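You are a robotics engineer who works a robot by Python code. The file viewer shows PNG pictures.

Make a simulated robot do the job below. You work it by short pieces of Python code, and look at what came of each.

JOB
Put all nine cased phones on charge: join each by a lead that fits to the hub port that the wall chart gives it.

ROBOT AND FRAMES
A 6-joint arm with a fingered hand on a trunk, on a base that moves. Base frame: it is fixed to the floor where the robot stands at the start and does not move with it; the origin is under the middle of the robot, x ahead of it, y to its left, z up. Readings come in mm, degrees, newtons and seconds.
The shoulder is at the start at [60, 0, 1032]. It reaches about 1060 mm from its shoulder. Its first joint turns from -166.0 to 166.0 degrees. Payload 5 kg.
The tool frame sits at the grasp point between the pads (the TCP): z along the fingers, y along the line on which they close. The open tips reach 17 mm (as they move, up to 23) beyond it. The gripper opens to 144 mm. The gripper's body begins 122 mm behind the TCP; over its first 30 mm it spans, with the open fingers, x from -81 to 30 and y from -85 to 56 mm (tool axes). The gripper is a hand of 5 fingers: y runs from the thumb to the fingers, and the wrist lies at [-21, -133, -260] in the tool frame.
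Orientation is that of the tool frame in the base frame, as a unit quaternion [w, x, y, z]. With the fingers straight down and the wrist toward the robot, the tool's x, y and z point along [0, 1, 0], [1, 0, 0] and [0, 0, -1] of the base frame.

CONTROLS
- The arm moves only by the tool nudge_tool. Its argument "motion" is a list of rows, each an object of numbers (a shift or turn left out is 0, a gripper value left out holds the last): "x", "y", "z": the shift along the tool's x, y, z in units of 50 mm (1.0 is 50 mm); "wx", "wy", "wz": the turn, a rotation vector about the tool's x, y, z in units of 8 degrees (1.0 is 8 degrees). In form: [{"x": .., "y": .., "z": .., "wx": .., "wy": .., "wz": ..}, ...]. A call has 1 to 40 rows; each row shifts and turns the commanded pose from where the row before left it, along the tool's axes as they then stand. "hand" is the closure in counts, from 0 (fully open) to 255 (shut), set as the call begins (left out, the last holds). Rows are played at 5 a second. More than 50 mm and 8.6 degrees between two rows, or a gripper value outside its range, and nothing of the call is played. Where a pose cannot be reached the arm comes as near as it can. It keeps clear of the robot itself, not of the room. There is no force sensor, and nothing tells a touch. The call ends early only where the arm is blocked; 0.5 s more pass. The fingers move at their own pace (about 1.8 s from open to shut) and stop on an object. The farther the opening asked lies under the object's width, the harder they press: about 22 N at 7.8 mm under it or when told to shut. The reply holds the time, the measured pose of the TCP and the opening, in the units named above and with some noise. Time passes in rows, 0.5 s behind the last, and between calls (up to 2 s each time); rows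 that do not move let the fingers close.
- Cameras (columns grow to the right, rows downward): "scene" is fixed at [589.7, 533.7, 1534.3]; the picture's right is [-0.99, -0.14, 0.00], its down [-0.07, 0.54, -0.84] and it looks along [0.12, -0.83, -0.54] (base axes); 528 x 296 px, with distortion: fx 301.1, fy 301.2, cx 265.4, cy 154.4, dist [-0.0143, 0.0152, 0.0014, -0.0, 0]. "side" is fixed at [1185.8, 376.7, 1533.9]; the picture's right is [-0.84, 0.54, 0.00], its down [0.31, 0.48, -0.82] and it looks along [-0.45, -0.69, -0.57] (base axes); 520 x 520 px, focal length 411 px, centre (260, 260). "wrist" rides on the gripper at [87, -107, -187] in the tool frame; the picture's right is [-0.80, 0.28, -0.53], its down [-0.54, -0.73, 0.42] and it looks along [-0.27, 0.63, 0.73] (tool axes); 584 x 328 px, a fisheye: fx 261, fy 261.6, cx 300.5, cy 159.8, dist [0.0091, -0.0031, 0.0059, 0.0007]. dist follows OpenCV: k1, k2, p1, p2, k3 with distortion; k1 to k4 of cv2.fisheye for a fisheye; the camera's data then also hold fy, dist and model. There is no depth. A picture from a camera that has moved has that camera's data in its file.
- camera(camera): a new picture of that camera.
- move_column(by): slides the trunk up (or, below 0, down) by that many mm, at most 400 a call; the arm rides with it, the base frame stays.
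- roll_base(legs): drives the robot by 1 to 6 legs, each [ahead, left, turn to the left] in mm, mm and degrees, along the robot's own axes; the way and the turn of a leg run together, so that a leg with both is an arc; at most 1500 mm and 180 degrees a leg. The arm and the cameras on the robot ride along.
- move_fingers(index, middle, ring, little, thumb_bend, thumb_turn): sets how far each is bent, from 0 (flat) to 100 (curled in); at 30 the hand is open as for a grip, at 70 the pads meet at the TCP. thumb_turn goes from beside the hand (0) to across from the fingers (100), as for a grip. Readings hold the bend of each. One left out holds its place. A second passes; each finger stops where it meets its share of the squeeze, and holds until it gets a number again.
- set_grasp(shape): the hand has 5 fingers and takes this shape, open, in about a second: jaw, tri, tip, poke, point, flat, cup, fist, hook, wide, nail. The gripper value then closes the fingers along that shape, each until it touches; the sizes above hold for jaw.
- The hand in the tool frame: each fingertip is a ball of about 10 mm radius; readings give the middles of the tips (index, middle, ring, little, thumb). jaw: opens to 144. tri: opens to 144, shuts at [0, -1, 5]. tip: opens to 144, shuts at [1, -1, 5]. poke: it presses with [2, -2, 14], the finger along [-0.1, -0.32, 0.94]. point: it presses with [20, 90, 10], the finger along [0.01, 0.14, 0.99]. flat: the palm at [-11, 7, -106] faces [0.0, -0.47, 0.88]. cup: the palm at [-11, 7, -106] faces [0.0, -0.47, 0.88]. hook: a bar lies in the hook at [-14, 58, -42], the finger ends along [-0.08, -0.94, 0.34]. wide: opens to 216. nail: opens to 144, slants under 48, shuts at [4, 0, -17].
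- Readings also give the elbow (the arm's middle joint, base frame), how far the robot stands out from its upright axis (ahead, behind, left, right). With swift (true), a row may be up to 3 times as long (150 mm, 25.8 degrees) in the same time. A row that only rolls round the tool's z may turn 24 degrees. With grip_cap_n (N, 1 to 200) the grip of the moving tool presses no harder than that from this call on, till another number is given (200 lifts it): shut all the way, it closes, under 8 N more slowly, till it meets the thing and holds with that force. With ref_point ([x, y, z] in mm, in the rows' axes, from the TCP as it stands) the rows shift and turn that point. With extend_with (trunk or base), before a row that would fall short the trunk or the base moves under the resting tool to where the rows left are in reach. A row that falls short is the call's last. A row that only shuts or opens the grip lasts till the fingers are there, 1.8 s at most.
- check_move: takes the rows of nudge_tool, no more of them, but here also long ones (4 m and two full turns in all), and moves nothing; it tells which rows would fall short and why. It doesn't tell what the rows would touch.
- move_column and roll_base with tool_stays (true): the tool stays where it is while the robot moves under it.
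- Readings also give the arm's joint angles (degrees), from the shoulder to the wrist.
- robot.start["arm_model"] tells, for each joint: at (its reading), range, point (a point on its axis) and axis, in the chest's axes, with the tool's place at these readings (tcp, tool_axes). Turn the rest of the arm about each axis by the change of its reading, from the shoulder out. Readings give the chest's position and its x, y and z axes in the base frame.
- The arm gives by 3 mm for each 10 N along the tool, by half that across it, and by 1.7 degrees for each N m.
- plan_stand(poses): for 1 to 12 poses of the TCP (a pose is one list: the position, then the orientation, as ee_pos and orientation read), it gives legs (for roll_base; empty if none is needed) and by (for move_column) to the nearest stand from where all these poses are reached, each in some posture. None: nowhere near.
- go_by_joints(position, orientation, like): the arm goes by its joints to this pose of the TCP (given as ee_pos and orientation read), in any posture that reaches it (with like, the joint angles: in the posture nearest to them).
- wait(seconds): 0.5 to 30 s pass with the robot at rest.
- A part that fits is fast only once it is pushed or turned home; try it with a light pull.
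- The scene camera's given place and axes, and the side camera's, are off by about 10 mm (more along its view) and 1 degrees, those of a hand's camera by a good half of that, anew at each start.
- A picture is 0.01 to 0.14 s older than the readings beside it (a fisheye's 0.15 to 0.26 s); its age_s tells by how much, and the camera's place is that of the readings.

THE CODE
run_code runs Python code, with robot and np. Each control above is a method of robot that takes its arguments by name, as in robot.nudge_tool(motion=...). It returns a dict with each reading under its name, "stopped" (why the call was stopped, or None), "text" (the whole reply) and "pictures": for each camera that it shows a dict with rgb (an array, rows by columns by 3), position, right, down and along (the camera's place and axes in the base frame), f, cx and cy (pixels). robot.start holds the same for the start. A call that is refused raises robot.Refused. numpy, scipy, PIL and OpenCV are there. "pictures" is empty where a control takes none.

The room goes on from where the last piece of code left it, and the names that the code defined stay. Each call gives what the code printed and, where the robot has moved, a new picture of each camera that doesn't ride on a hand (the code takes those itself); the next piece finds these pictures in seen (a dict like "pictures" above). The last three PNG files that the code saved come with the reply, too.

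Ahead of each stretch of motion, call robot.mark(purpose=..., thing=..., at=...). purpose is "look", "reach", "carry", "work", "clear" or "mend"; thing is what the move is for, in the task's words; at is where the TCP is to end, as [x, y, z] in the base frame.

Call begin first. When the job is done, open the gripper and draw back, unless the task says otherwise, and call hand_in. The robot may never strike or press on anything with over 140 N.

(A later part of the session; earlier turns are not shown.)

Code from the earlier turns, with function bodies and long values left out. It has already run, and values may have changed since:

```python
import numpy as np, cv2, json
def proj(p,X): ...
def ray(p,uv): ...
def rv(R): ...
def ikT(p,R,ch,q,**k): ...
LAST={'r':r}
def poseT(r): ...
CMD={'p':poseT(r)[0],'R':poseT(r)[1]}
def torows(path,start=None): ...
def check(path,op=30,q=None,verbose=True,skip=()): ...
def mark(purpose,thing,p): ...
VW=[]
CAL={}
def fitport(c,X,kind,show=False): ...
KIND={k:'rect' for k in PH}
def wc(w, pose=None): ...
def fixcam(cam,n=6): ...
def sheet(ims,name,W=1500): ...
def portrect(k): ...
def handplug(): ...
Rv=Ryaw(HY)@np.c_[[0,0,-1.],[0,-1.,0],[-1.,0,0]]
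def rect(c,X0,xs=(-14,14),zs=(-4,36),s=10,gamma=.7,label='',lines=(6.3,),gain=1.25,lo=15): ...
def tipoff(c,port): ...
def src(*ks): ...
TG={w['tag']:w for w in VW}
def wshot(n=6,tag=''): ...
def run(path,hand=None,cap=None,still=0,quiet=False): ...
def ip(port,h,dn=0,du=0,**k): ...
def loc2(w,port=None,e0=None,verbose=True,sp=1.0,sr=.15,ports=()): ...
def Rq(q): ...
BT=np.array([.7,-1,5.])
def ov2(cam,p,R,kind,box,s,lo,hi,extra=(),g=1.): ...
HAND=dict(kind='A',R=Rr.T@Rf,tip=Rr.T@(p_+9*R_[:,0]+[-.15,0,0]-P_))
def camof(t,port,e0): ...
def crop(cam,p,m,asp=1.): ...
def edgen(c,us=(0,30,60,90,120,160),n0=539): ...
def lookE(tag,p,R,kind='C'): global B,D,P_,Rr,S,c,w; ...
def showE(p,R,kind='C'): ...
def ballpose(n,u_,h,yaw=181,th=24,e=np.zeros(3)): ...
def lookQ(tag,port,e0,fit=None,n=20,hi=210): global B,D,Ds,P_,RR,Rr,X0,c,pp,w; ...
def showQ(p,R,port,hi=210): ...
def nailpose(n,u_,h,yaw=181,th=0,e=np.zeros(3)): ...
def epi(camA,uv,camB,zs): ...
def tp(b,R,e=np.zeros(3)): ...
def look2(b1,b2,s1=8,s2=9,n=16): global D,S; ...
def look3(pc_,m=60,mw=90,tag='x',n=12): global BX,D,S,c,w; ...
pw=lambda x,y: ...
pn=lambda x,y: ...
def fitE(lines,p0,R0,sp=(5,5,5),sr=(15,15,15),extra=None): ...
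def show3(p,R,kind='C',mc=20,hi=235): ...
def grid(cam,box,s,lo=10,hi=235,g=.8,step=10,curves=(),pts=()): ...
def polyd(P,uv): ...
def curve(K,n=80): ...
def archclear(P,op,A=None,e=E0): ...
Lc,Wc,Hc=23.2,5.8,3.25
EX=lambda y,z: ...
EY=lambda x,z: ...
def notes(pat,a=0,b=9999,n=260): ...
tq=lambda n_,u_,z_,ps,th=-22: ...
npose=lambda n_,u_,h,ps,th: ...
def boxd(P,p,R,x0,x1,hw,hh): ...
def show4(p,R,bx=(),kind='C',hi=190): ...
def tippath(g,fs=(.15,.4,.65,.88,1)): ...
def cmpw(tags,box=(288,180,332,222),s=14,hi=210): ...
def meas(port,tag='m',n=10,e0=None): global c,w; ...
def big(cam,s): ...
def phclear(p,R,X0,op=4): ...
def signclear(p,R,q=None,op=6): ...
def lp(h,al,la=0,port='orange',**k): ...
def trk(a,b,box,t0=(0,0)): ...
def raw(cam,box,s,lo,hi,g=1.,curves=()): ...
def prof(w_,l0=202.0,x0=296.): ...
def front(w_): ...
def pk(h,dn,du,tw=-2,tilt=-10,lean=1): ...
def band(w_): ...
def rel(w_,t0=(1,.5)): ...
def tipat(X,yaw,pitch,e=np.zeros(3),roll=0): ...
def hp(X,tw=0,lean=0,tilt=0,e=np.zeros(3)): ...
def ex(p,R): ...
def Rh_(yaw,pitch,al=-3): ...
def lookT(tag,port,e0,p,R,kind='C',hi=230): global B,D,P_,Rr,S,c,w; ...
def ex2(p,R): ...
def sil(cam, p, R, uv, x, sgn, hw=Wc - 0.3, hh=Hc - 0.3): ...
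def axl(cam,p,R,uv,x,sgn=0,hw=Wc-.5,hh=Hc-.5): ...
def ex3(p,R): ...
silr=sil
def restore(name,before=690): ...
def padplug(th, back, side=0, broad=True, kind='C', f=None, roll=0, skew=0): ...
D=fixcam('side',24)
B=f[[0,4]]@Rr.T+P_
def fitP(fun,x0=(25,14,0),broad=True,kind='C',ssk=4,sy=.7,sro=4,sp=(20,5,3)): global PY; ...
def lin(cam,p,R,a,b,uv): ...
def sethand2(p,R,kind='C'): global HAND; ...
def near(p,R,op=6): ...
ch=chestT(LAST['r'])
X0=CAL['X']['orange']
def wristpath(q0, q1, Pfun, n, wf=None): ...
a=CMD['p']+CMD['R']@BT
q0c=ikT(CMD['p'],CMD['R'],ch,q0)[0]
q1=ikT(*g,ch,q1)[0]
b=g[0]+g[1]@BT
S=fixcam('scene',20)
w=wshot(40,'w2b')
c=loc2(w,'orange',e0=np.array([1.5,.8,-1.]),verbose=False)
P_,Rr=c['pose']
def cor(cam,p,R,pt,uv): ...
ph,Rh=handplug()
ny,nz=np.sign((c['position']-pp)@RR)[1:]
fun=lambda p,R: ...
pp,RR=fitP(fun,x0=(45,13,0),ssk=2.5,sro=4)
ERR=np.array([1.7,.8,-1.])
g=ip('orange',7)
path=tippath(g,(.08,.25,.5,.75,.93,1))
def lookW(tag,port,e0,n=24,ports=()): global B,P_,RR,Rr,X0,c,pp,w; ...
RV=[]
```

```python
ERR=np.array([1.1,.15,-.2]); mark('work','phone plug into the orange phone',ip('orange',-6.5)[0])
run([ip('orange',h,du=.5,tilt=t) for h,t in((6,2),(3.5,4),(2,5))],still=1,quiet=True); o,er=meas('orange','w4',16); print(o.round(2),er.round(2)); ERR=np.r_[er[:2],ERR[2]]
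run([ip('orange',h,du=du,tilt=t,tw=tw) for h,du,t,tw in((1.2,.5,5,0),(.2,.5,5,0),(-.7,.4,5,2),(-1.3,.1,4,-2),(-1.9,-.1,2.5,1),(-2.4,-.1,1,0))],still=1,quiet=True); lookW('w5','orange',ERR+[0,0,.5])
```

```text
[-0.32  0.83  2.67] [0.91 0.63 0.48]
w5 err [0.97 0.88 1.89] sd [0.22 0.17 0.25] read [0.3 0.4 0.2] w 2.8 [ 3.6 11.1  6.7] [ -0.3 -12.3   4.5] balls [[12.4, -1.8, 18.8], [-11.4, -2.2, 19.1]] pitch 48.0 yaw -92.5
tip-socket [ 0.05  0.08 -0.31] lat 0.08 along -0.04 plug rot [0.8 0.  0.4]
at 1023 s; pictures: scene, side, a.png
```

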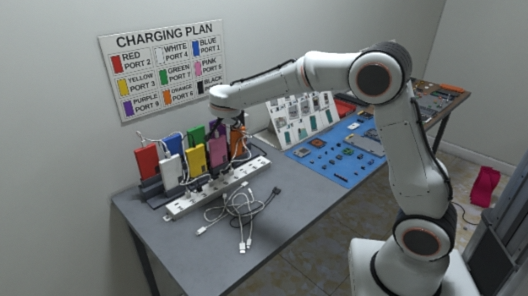

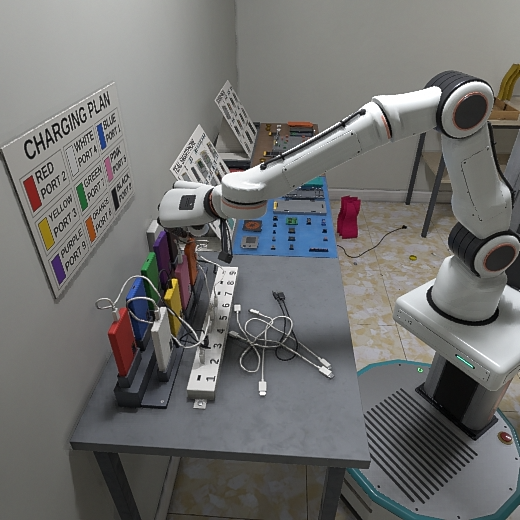

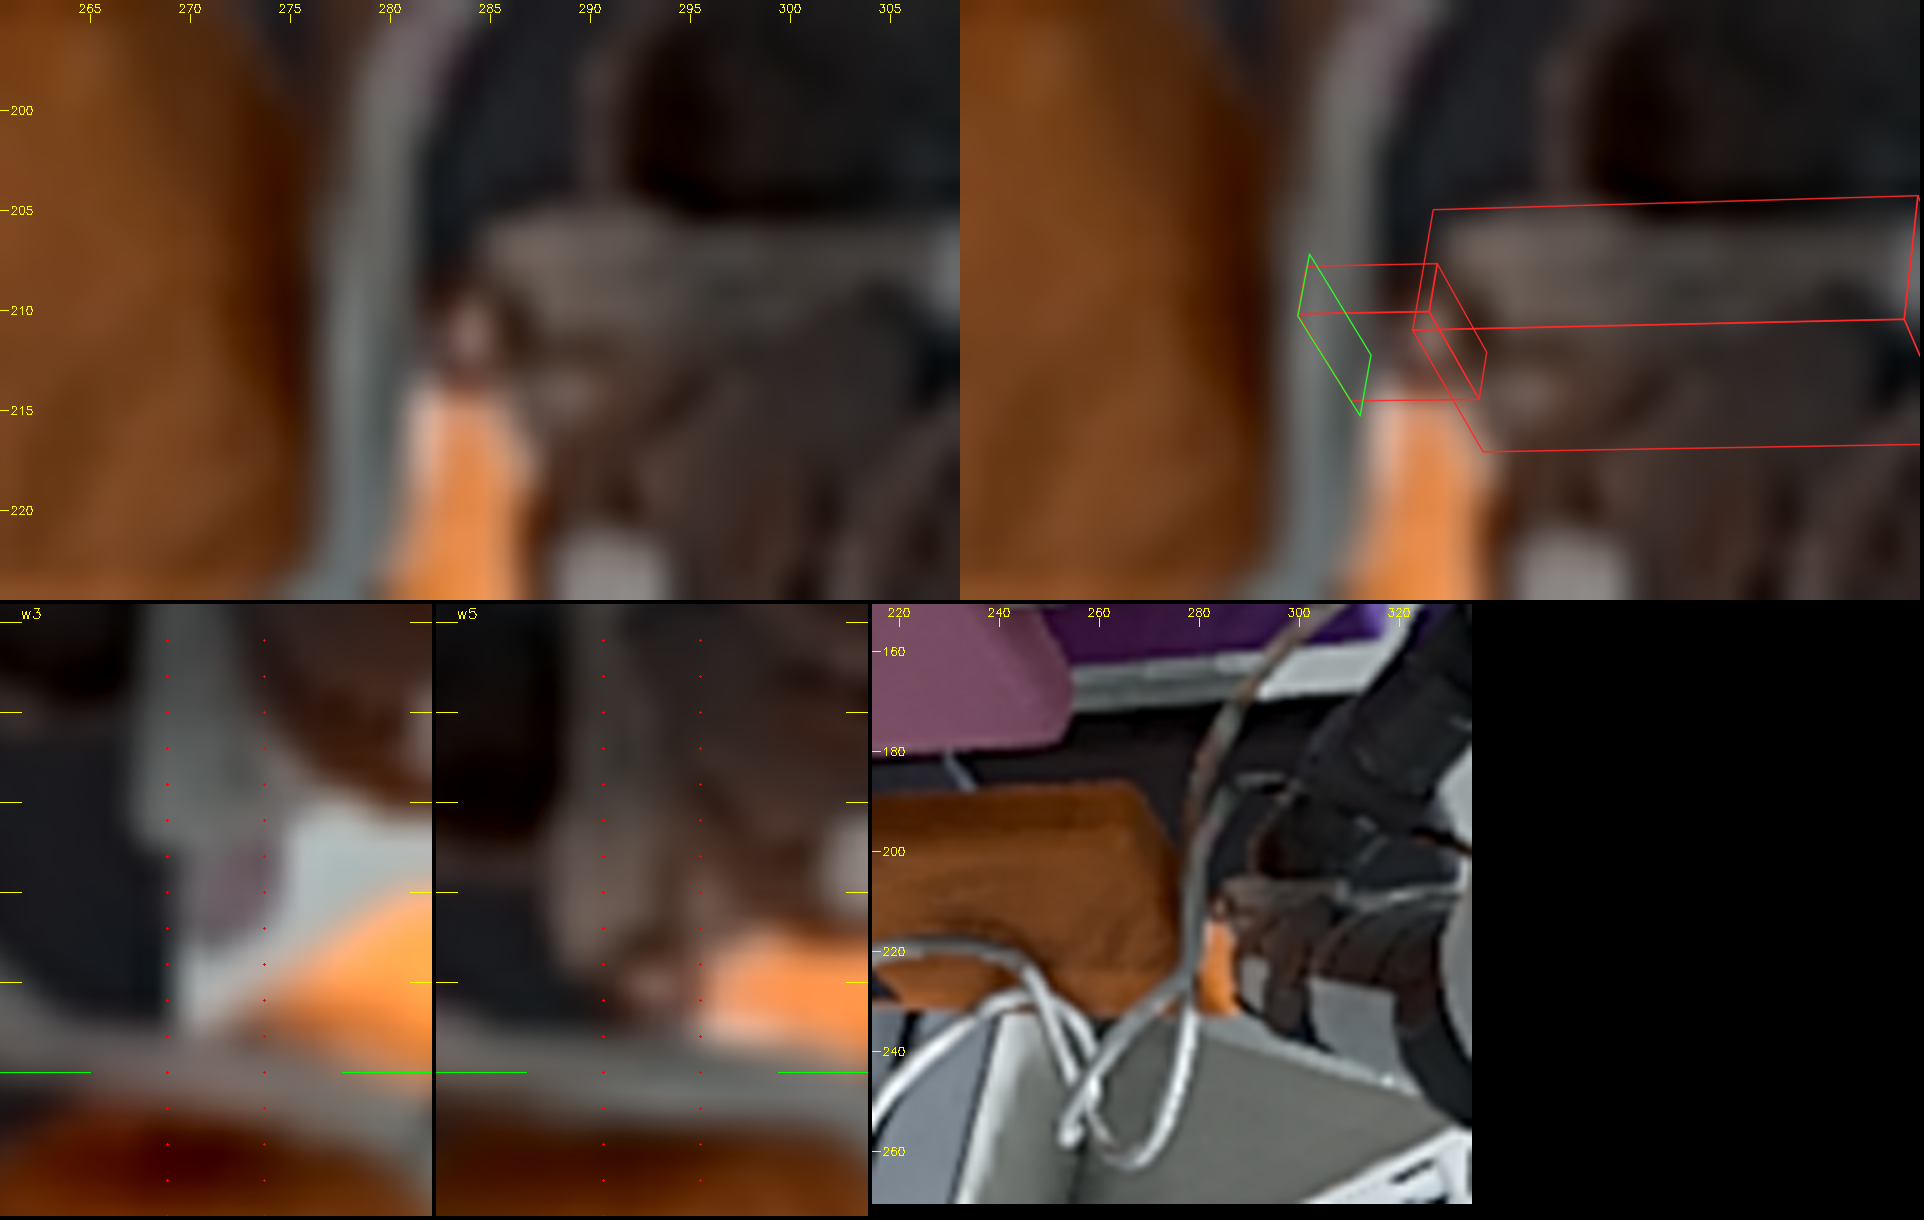

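```python
print(len(VW),KIND); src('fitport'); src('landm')
def topview(cam,X,s=14,hn=11,hu=14):
    a=np.arange(hu,-hu,-1/s); b=np.arange(hn,-hn,-1/s); U_,N_=np.meshgrid(a,b)
    uv=proj(cam,X+np.c_[N_.ravel(),U_.ravel(),0*U_.ravel()]).reshape(*U_.shape,2).astype(np.float32)
    im=cv2.remap(cam['avg'].astype(np.float32),uv[...,0],uv[...,1],cv2.INTER_CUBIC); im=np.clip(im*220/np.percentile(im,97),0,255).astype(np.uint8).copy()
    for n_,u_ in[(1.3,4.15),(1.3,-4.15),(-1.3,4.15),(-1.3,-4.15),(7.35,0),(-7.35,0),(7.35,8),(-7.35,8),(7.35,-8),(-7.35,-8)]: cv2.circle(im,(int((hu-u_)*s),int((hn-n_)*s)),2,(0,255,255),-1)
    return im
cand={}
for i,w_ in enumerate(VW):
    try: cc=wc(w_)
    except Exception: continue
    for k in('orange','pink','white','yellow','green','black','blue'):
        X=CAL['X'][k]; d=cc['position']-X; r_=np.linalg.norm(d); uv=proj(cc,X)[0]
        if d[2]/r_>.5 and r_<330 and 40<uv[0]<540 and 10<uv[1]<318 and (X-cc['position'])@cc['along']>0: cand.setdefault(k,[]).append((round(r_/(d[2]/r_)**.5),i,w_['tag']))
for k in cand: print(k,sorted(cand[k])[:8])
```

```text
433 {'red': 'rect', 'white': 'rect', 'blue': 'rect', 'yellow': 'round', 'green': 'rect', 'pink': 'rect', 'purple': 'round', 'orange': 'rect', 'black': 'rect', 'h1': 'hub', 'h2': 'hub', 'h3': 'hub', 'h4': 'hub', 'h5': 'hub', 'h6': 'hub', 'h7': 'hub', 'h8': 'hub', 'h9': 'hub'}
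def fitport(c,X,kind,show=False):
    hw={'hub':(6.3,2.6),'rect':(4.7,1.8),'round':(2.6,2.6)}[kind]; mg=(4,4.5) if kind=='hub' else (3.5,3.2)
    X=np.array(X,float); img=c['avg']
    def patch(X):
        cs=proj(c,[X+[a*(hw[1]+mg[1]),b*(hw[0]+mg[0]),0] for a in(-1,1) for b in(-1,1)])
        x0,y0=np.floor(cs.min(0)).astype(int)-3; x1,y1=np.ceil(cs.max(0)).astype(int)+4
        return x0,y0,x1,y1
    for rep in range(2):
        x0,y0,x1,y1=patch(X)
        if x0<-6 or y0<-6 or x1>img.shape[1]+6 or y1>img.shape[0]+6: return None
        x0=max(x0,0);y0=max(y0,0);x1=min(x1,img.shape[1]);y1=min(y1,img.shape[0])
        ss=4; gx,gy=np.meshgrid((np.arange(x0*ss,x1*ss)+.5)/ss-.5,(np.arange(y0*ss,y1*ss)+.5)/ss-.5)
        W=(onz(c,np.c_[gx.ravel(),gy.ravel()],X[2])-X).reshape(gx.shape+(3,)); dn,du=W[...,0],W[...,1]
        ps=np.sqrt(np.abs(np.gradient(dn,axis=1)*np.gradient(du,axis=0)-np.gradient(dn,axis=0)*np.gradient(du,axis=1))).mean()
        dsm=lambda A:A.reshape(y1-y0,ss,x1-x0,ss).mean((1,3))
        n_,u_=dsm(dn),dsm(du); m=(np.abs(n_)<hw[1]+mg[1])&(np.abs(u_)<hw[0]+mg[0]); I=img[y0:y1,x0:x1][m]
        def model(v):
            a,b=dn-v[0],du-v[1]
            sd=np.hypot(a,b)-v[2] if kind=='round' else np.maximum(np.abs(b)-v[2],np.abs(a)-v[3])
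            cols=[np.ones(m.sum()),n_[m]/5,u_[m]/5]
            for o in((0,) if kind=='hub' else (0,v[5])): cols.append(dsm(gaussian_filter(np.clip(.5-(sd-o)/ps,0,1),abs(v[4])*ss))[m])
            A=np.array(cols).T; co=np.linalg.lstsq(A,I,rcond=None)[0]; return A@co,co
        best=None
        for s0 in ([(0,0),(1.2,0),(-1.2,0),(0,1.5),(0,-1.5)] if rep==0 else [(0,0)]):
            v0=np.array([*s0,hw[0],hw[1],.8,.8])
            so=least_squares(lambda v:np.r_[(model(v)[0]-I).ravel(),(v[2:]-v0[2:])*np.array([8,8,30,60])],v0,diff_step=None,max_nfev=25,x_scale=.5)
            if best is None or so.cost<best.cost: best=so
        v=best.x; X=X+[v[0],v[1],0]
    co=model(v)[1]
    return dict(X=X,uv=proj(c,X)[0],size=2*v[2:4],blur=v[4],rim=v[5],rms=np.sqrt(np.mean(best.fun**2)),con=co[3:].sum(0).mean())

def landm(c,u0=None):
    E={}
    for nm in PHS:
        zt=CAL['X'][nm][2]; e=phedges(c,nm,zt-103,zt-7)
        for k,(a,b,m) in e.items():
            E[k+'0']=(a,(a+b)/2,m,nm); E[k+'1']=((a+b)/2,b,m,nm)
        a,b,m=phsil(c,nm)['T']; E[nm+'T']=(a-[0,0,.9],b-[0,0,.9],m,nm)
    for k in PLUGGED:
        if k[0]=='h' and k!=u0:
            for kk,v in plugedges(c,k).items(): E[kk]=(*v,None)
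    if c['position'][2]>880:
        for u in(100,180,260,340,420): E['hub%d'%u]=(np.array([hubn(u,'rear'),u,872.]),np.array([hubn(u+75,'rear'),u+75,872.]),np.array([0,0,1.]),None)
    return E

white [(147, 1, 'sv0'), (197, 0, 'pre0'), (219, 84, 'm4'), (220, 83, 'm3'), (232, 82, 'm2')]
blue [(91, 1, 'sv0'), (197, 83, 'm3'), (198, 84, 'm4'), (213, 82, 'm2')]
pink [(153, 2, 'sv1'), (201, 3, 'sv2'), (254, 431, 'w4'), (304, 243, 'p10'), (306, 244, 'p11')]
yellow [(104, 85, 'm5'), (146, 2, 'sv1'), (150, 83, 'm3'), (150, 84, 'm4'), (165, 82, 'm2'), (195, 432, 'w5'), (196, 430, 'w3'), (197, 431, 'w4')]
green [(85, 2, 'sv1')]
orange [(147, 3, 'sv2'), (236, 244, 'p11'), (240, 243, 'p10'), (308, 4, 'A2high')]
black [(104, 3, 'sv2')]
at 1023 s; pictures: none, as the robot has not moved
```

```python
PLUGGED=['red','yellow','white','pink','h2','h3','h4','h5','h6']
ims=[]
for k,i in[('orange',3),('pink',2),('pink',3),('white',1),('black',3),('green',2),('blue',1),('orange',244),('orange',243),('pink',243)]:
    try: cc=loc2(VW[i],k,verbose=False,sp=2.,sr=.4)
    except Exception as ex_: cc=wc(VW[i]); print('noloc',k,i)
    f=fitport(cc,CAL['X'][k],'rect'); im=topview(cc,CAL['X'][k],16); cv2.putText(im,'%s %d'%(k,i),(4,14),0,.5,(255,255,0),1); ims.append(im)
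    if f: print(k,i,'off',(f['X']-CAL['X'][k]).round(2),'size',f['size'].round(1),'rim',round(f['rim'],1),'rms',round(f['rms'],1),'cam',(cc['position']-CAL['X'][k]).round(0))
sheet(ims,'a.png',1900)
```

```text
orange 3 off [-0.56 -0.32  0.  ] size [9.2 3.1] rim 1.1 rms 3.5 cam [ 57.  -8. 130.]
pink 2 off [-0.35 -0.66  0.  ] size [9.7 3.6] rim 1.1 rms 5.9 cam [ 52.  54. 121.]
pink 3 off [-0.59  0.59  0.  ] size [9.2 3.2] rim 0.9 rms 4.8 cam [  57. -102.  130.]
white 1 off [-0.76  1.22  0.  ] size [9.5 3.4] rim 0.9 rms 2.3 cam [ 53. -27. 128.]
black 3 off [ 0.11 -0.34  0.  ] size [9.4 3.5] rim 0.9 rms 9.3 cam [-0. 39. 94.]
green 2 off [0.57 0.23 0.  ] size [9.7 3.7] rim 0.8 rms 9.5 cam [-6.  8. 85.]
orange 244 off [ 1.   -0.14  0.  ] size [9.3 3.2] rim 0.8 rms 8.9 cam [-139.  -32.  124.]
orange 243 off [ 0.65 -0.1   0.  ] size [9.2 2.9] rim 0.9 rms 9.0 cam [-138.  -31.  140.]
pink 243 off [0.76 0.66 0.  ] size [12.1 -0.1] rim 0.8 rms 7.4 cam [-138. -125.  140.]
at 1023 s; pictures: a.png
```

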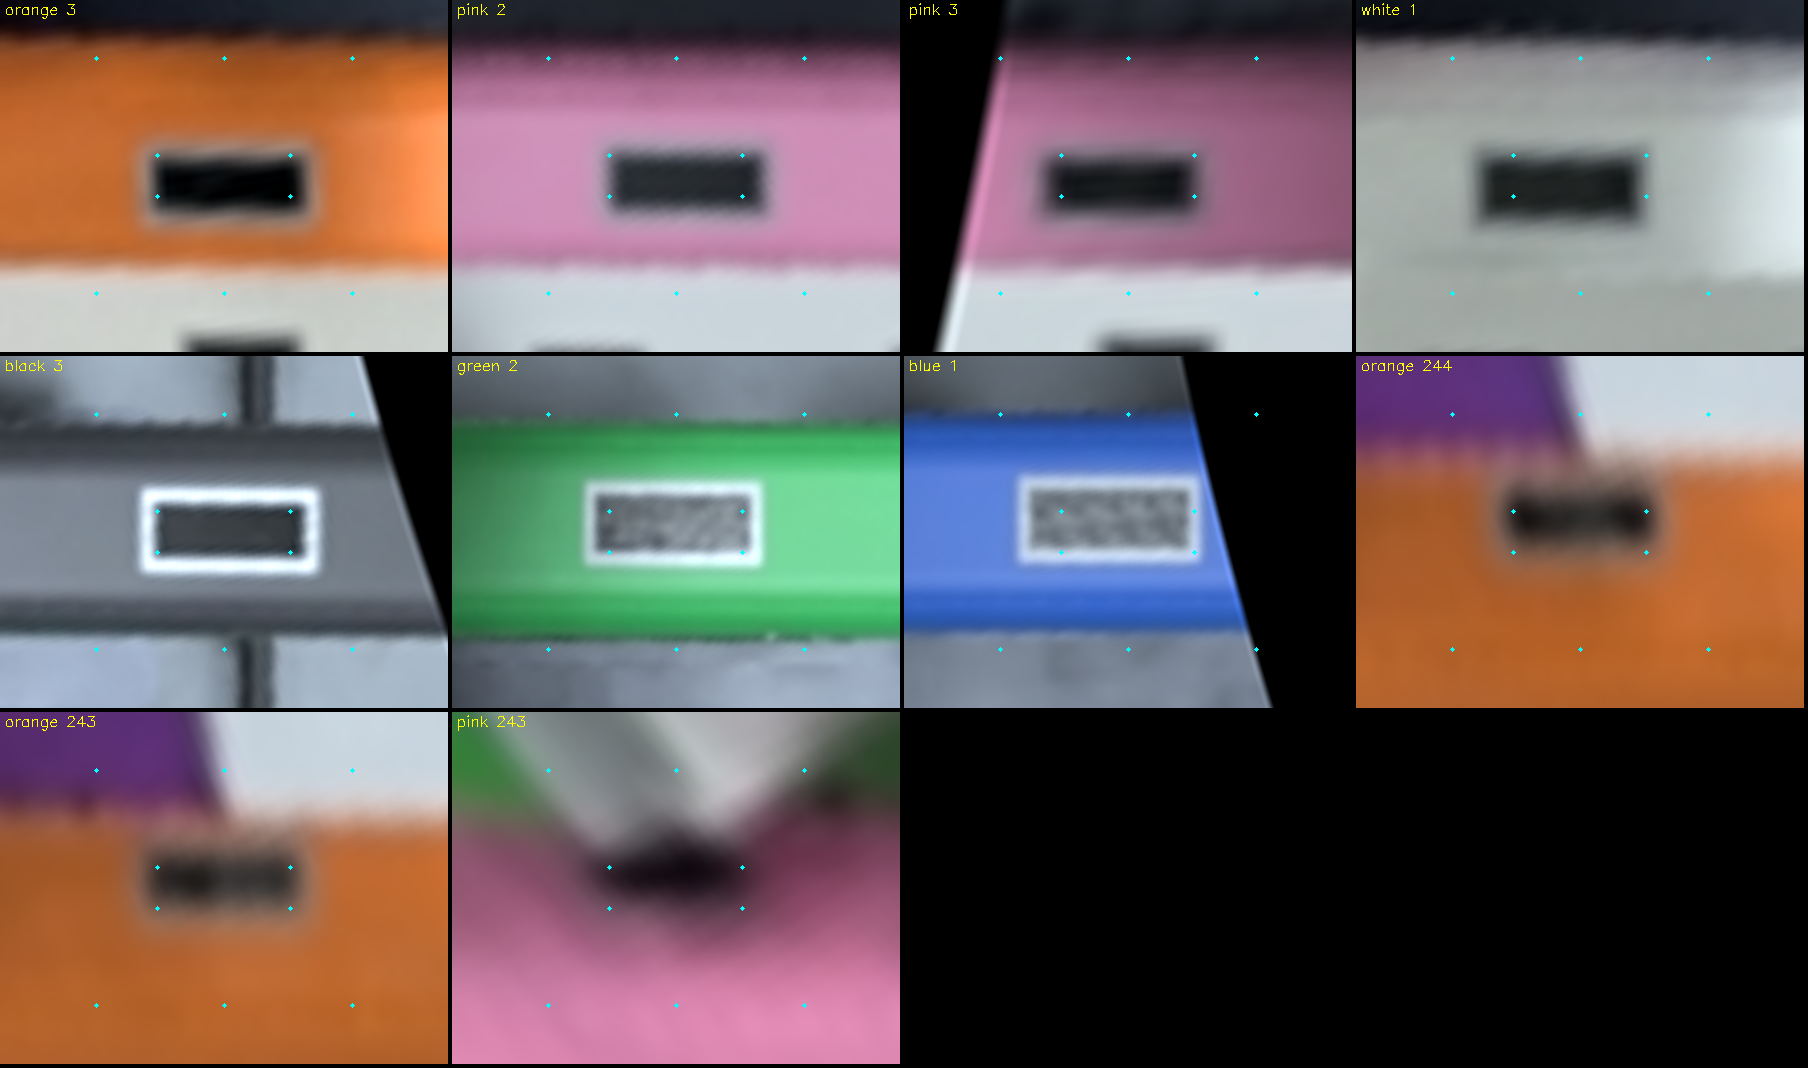

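```python
ERR=np.array([.95,.7,.2])
run([ip('orange',h,du=du,tilt=t) for h,du,t in((0,0,1),(2.2,.4,4),(3.4,1.1,8),(3.4,1.5,11),(3.,1.5,12))],still=1,quiet=True,cap=19); lookW('w6','orange',ERR)
sheet([ov2(wc(TG[t]),*(lambda P,R:(P+R@handplug()[0],R@handplug()[1]))(*wc(TG[t])['pose']),'C',(272,197,316,223),22,10,200,g=.8) for t in('w4','w6')],'b.png',1960)
```

```text
w6 err [ 1.51 -0.11  0.49] sd [0.21 0.15 0.25] read [ 0.7 -0.2 -2.3] w 2.5 [ 2.2 10.1  5.7] [ -0.3 -12.3   4.5] balls [[11.6, -5.5, 23.1], [-10.9, -5.4, 22.0]] pitch 58.5 yaw -94.1
tip-socket [0.46 0.45 3.25] lat 0.63 along -0.12 plug rot [11.4  0.2  0.6]
at 1024 s; pictures: scene, side, a.png, b.png
```

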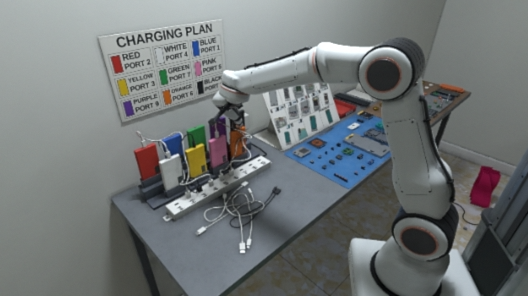

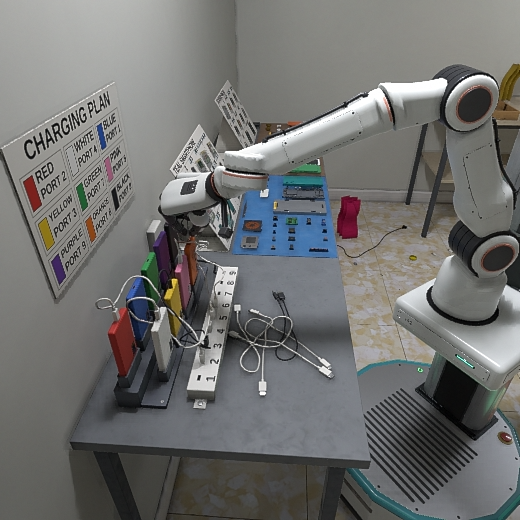

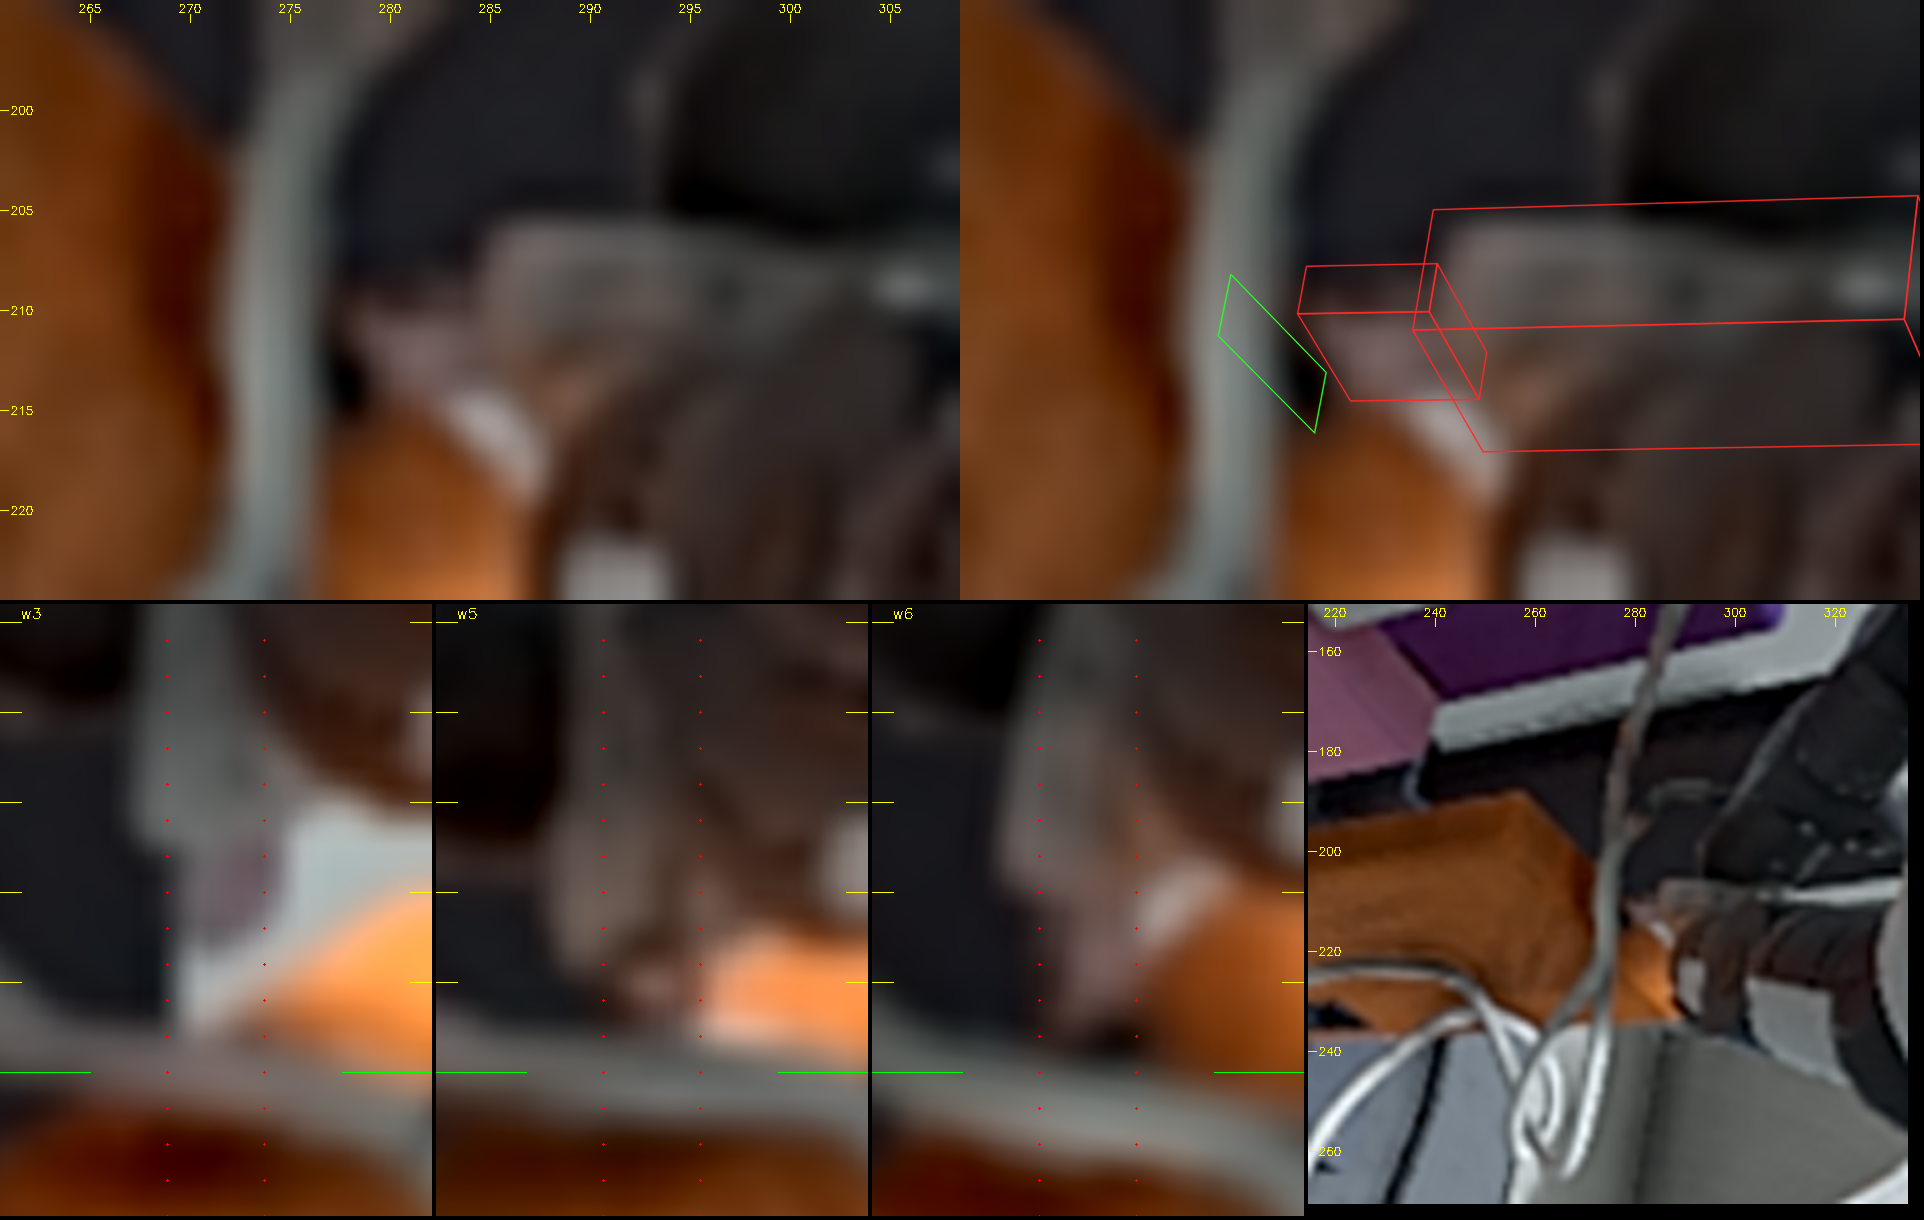

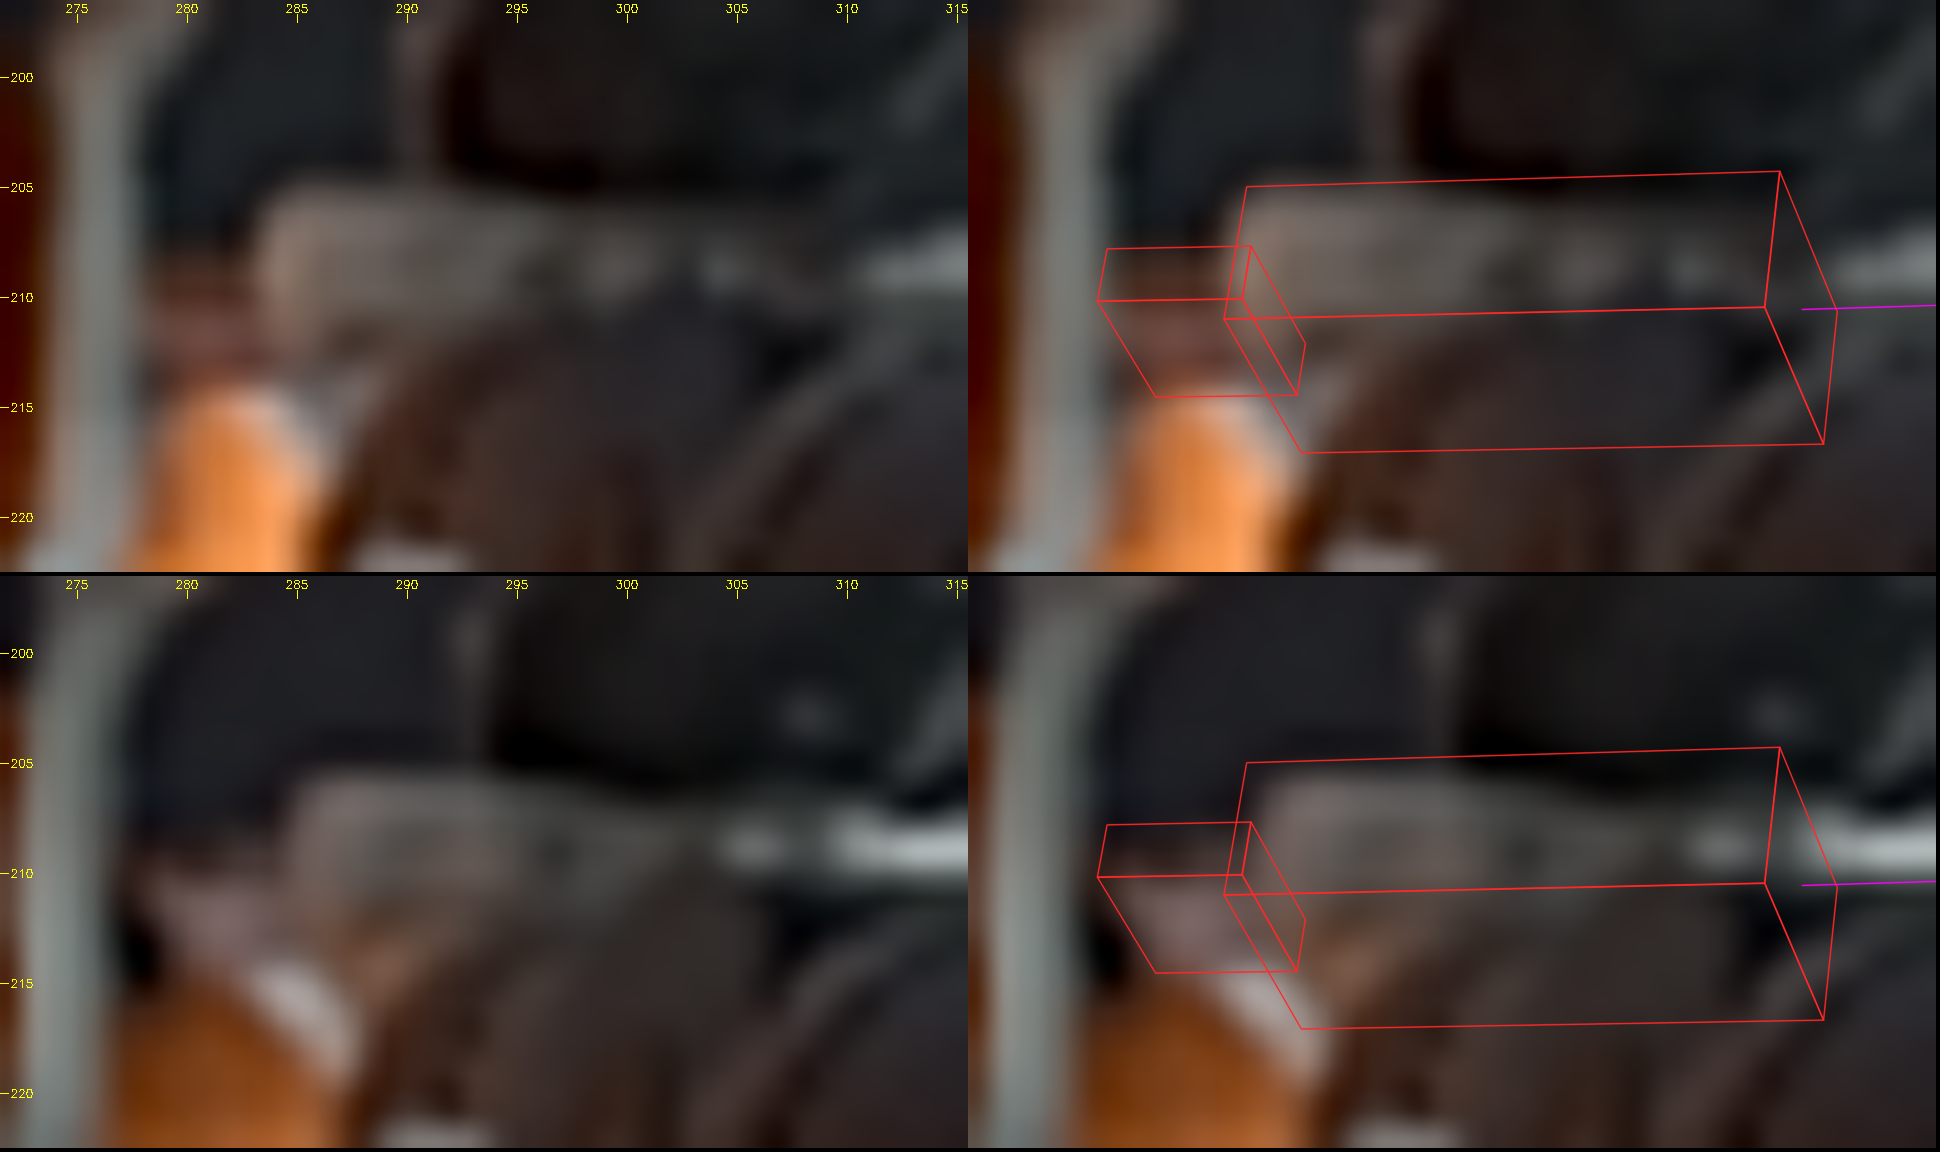

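```python
CV={'w2b':[(338,143),(320,153),(300,166),(285,179),(272,192),(268,205),(264,216),(250,228),(240,240),(228,250)],'w3':[(308,143),(296,155),(285,168),(278,180),(273,195),(271,210),(268,222),(258,235),(250,245)],'w5':[(312,143),(302,155),(288,171),(282,183),(279,198),(278,215),(276,226),(262,240),(256,252)],'w6':[(286,150),(285,157),(281,172),(277,185),(275,200),(274.2,215),(272,225),(264,238),(259,248)]}
cams={t:loc2(TG[t],'orange',e0=np.array([1.2,.4,0.]),verbose=False) for t in CV}
def dens(P): P=np.array(P,float); t=np.linspace(0,len(P)-1,300); return np.c_[np.interp(t,range(len(P)),P[:,0]),np.interp(t,range(len(P)),P[:,1])]
for uv in CV['w6'][1:-1]:
    d=ray(cams['w6'],uv)[0]; P=cams['w6']['position']+np.arange(140,300,.4)[:,None]*d; o=[]
    for t in('w2b','w3','w5'):
        dd=np.linalg.norm(proj(cams[t],P)[:,None]-dens(CV[t])[None],axis=2).min(1); o.append((P[dd.argmin()]-X0).round(0).tolist())
    print(uv,o)
D=fixcam('side',24); S=fixcam('scene',24)
sheet([grid(cams[t],(225,150,315,270),5,step=20,curves=[portrect('orange')]) for t in CV]+[grid(D,(165,215,225,275),12,curves=[portrect('orange')]),grid(S,(210,105,260,150),14,curves=[portrect('orange')])],'a.png',1960)
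```

```text
(285, 157) [[15.0, 53.0, 35.0], [19.0, 50.0, 33.0], [26.0, 43.0, 28.0]]
(281, 172) [[14.0, 39.0, 24.0], [23.0, 29.0, 17.0], [33.0, 18.0, 9.0]]
(277, 185) [[10.0, 28.0, 15.0], [16.0, 21.0, 10.0], [25.0, 10.0, 2.0]]
(275, 200) [[4.0, 14.0, 6.0], [6.0, 12.0, 5.0], [10.0, 6.0, -0.0]]
(274.2, 215) [[-6.0, 5.0, 2.0], [-6.0, 5.0, 2.0], [-5.0, 4.0, 1.0]]
(272, 225) [[-12.0, -3.0, -4.0], [-15.0, 3.0, -0.0], [-17.0, 5.0, 2.0]]
(264, 238) [[-22.0, -9.0, -15.0], [-26.0, -1.0, -8.0], [-25.0, -4.0, -11.0]]
at 1024 s; pictures: a.png
```

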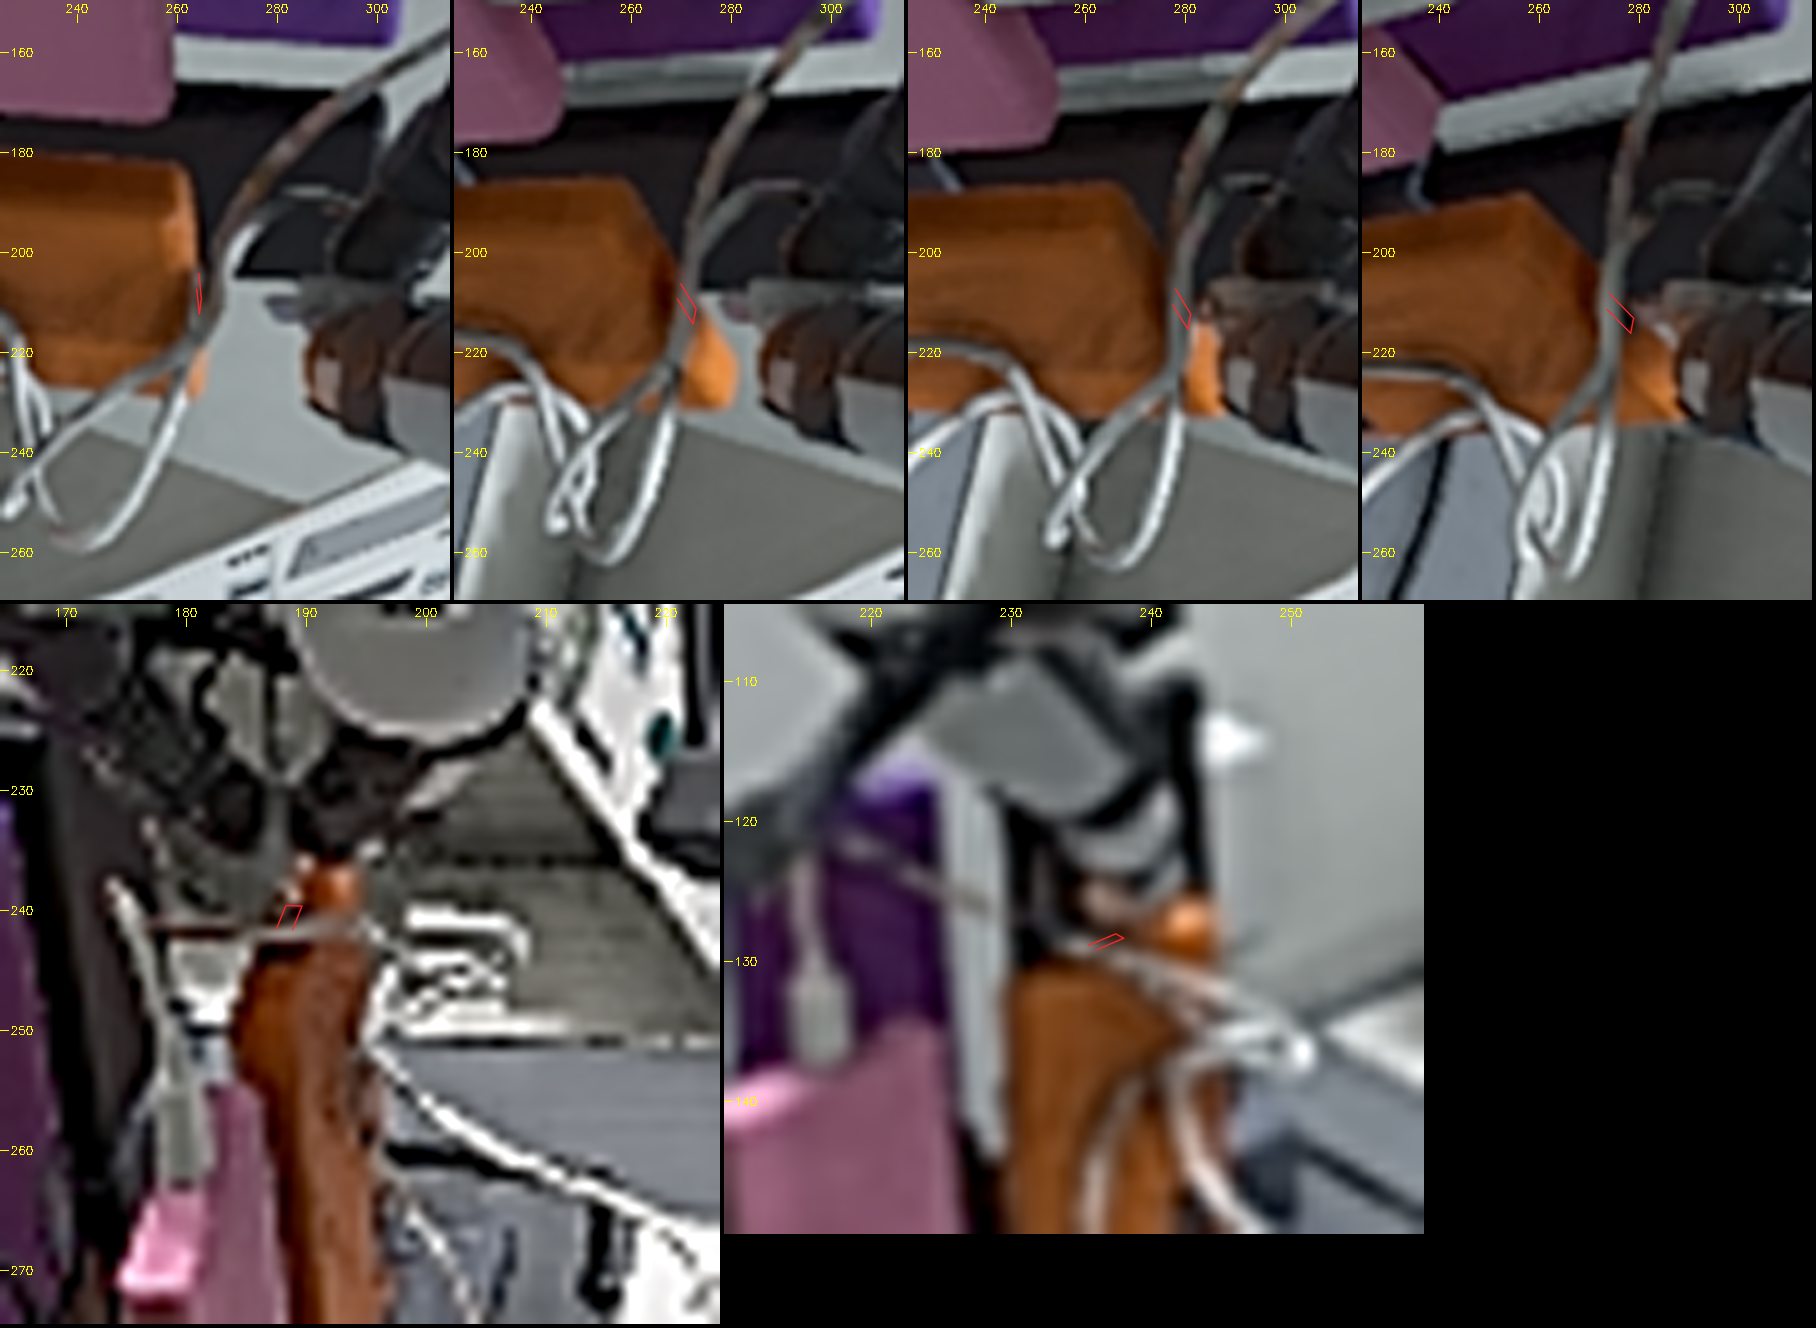

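```python
HAND['tip']=HAND['tip']+np.array([-1.1,-.6,.1]); ERR=np.array([1.3,.2,.5])
seq=[(3.,-.5,9),(2.4,-2.,5),(1.6,-2.,3),(1.3,1.,2),(1.3,6,2),(1.3,11,2),(1.3,15,2),(1.5,16,2),(2.2,12,5),(3.,6,8),(3.2,2.3,11),(3.,1.5,12)]
mark('mend','cables lying across the orange socket',ip('orange',1.3,du=16)[0]); path=[ip('orange',h,du=du,tilt=t) for h,du,t in seq]; print([near(*g) for g in path[6:8]])
run(path[:8],quiet=True); wshot(8,'w7a'); run(path[8:],still=1,quiet=True); lookW('w7','orange',ERR)
sheet([grid(wc(TG[t]),(225,150,315,270),7,step=20,curves=[portrect('orange')]) for t in('w6','w7a','w7')],'b.png',1960)
```

```text
[{'purple': (18.1, 3), 'orange': (8.0, 11)}, {'purple': (18.1, 3), 'orange': (8.2, 11)}]
w7 err [ 0.84  0.02 -0.36] sd [0.21 0.15 0.26] read [ 1.7  0.1 -1. ] w 2.4 [ 2.2 10.1  5.7] [ -0.5 -12.7   4.2] balls [[11.3, -3.9, 21.5], [-11.7, -3.9, 20.8]] pitch 58.6 yaw -94.0
tip-socket [-0.6   1.09  2.11] lat 0.09 along -1.24 plug rot [11.5  0.3  0.6]
at 1027 s; pictures: scene, side, a.png, b.png
```

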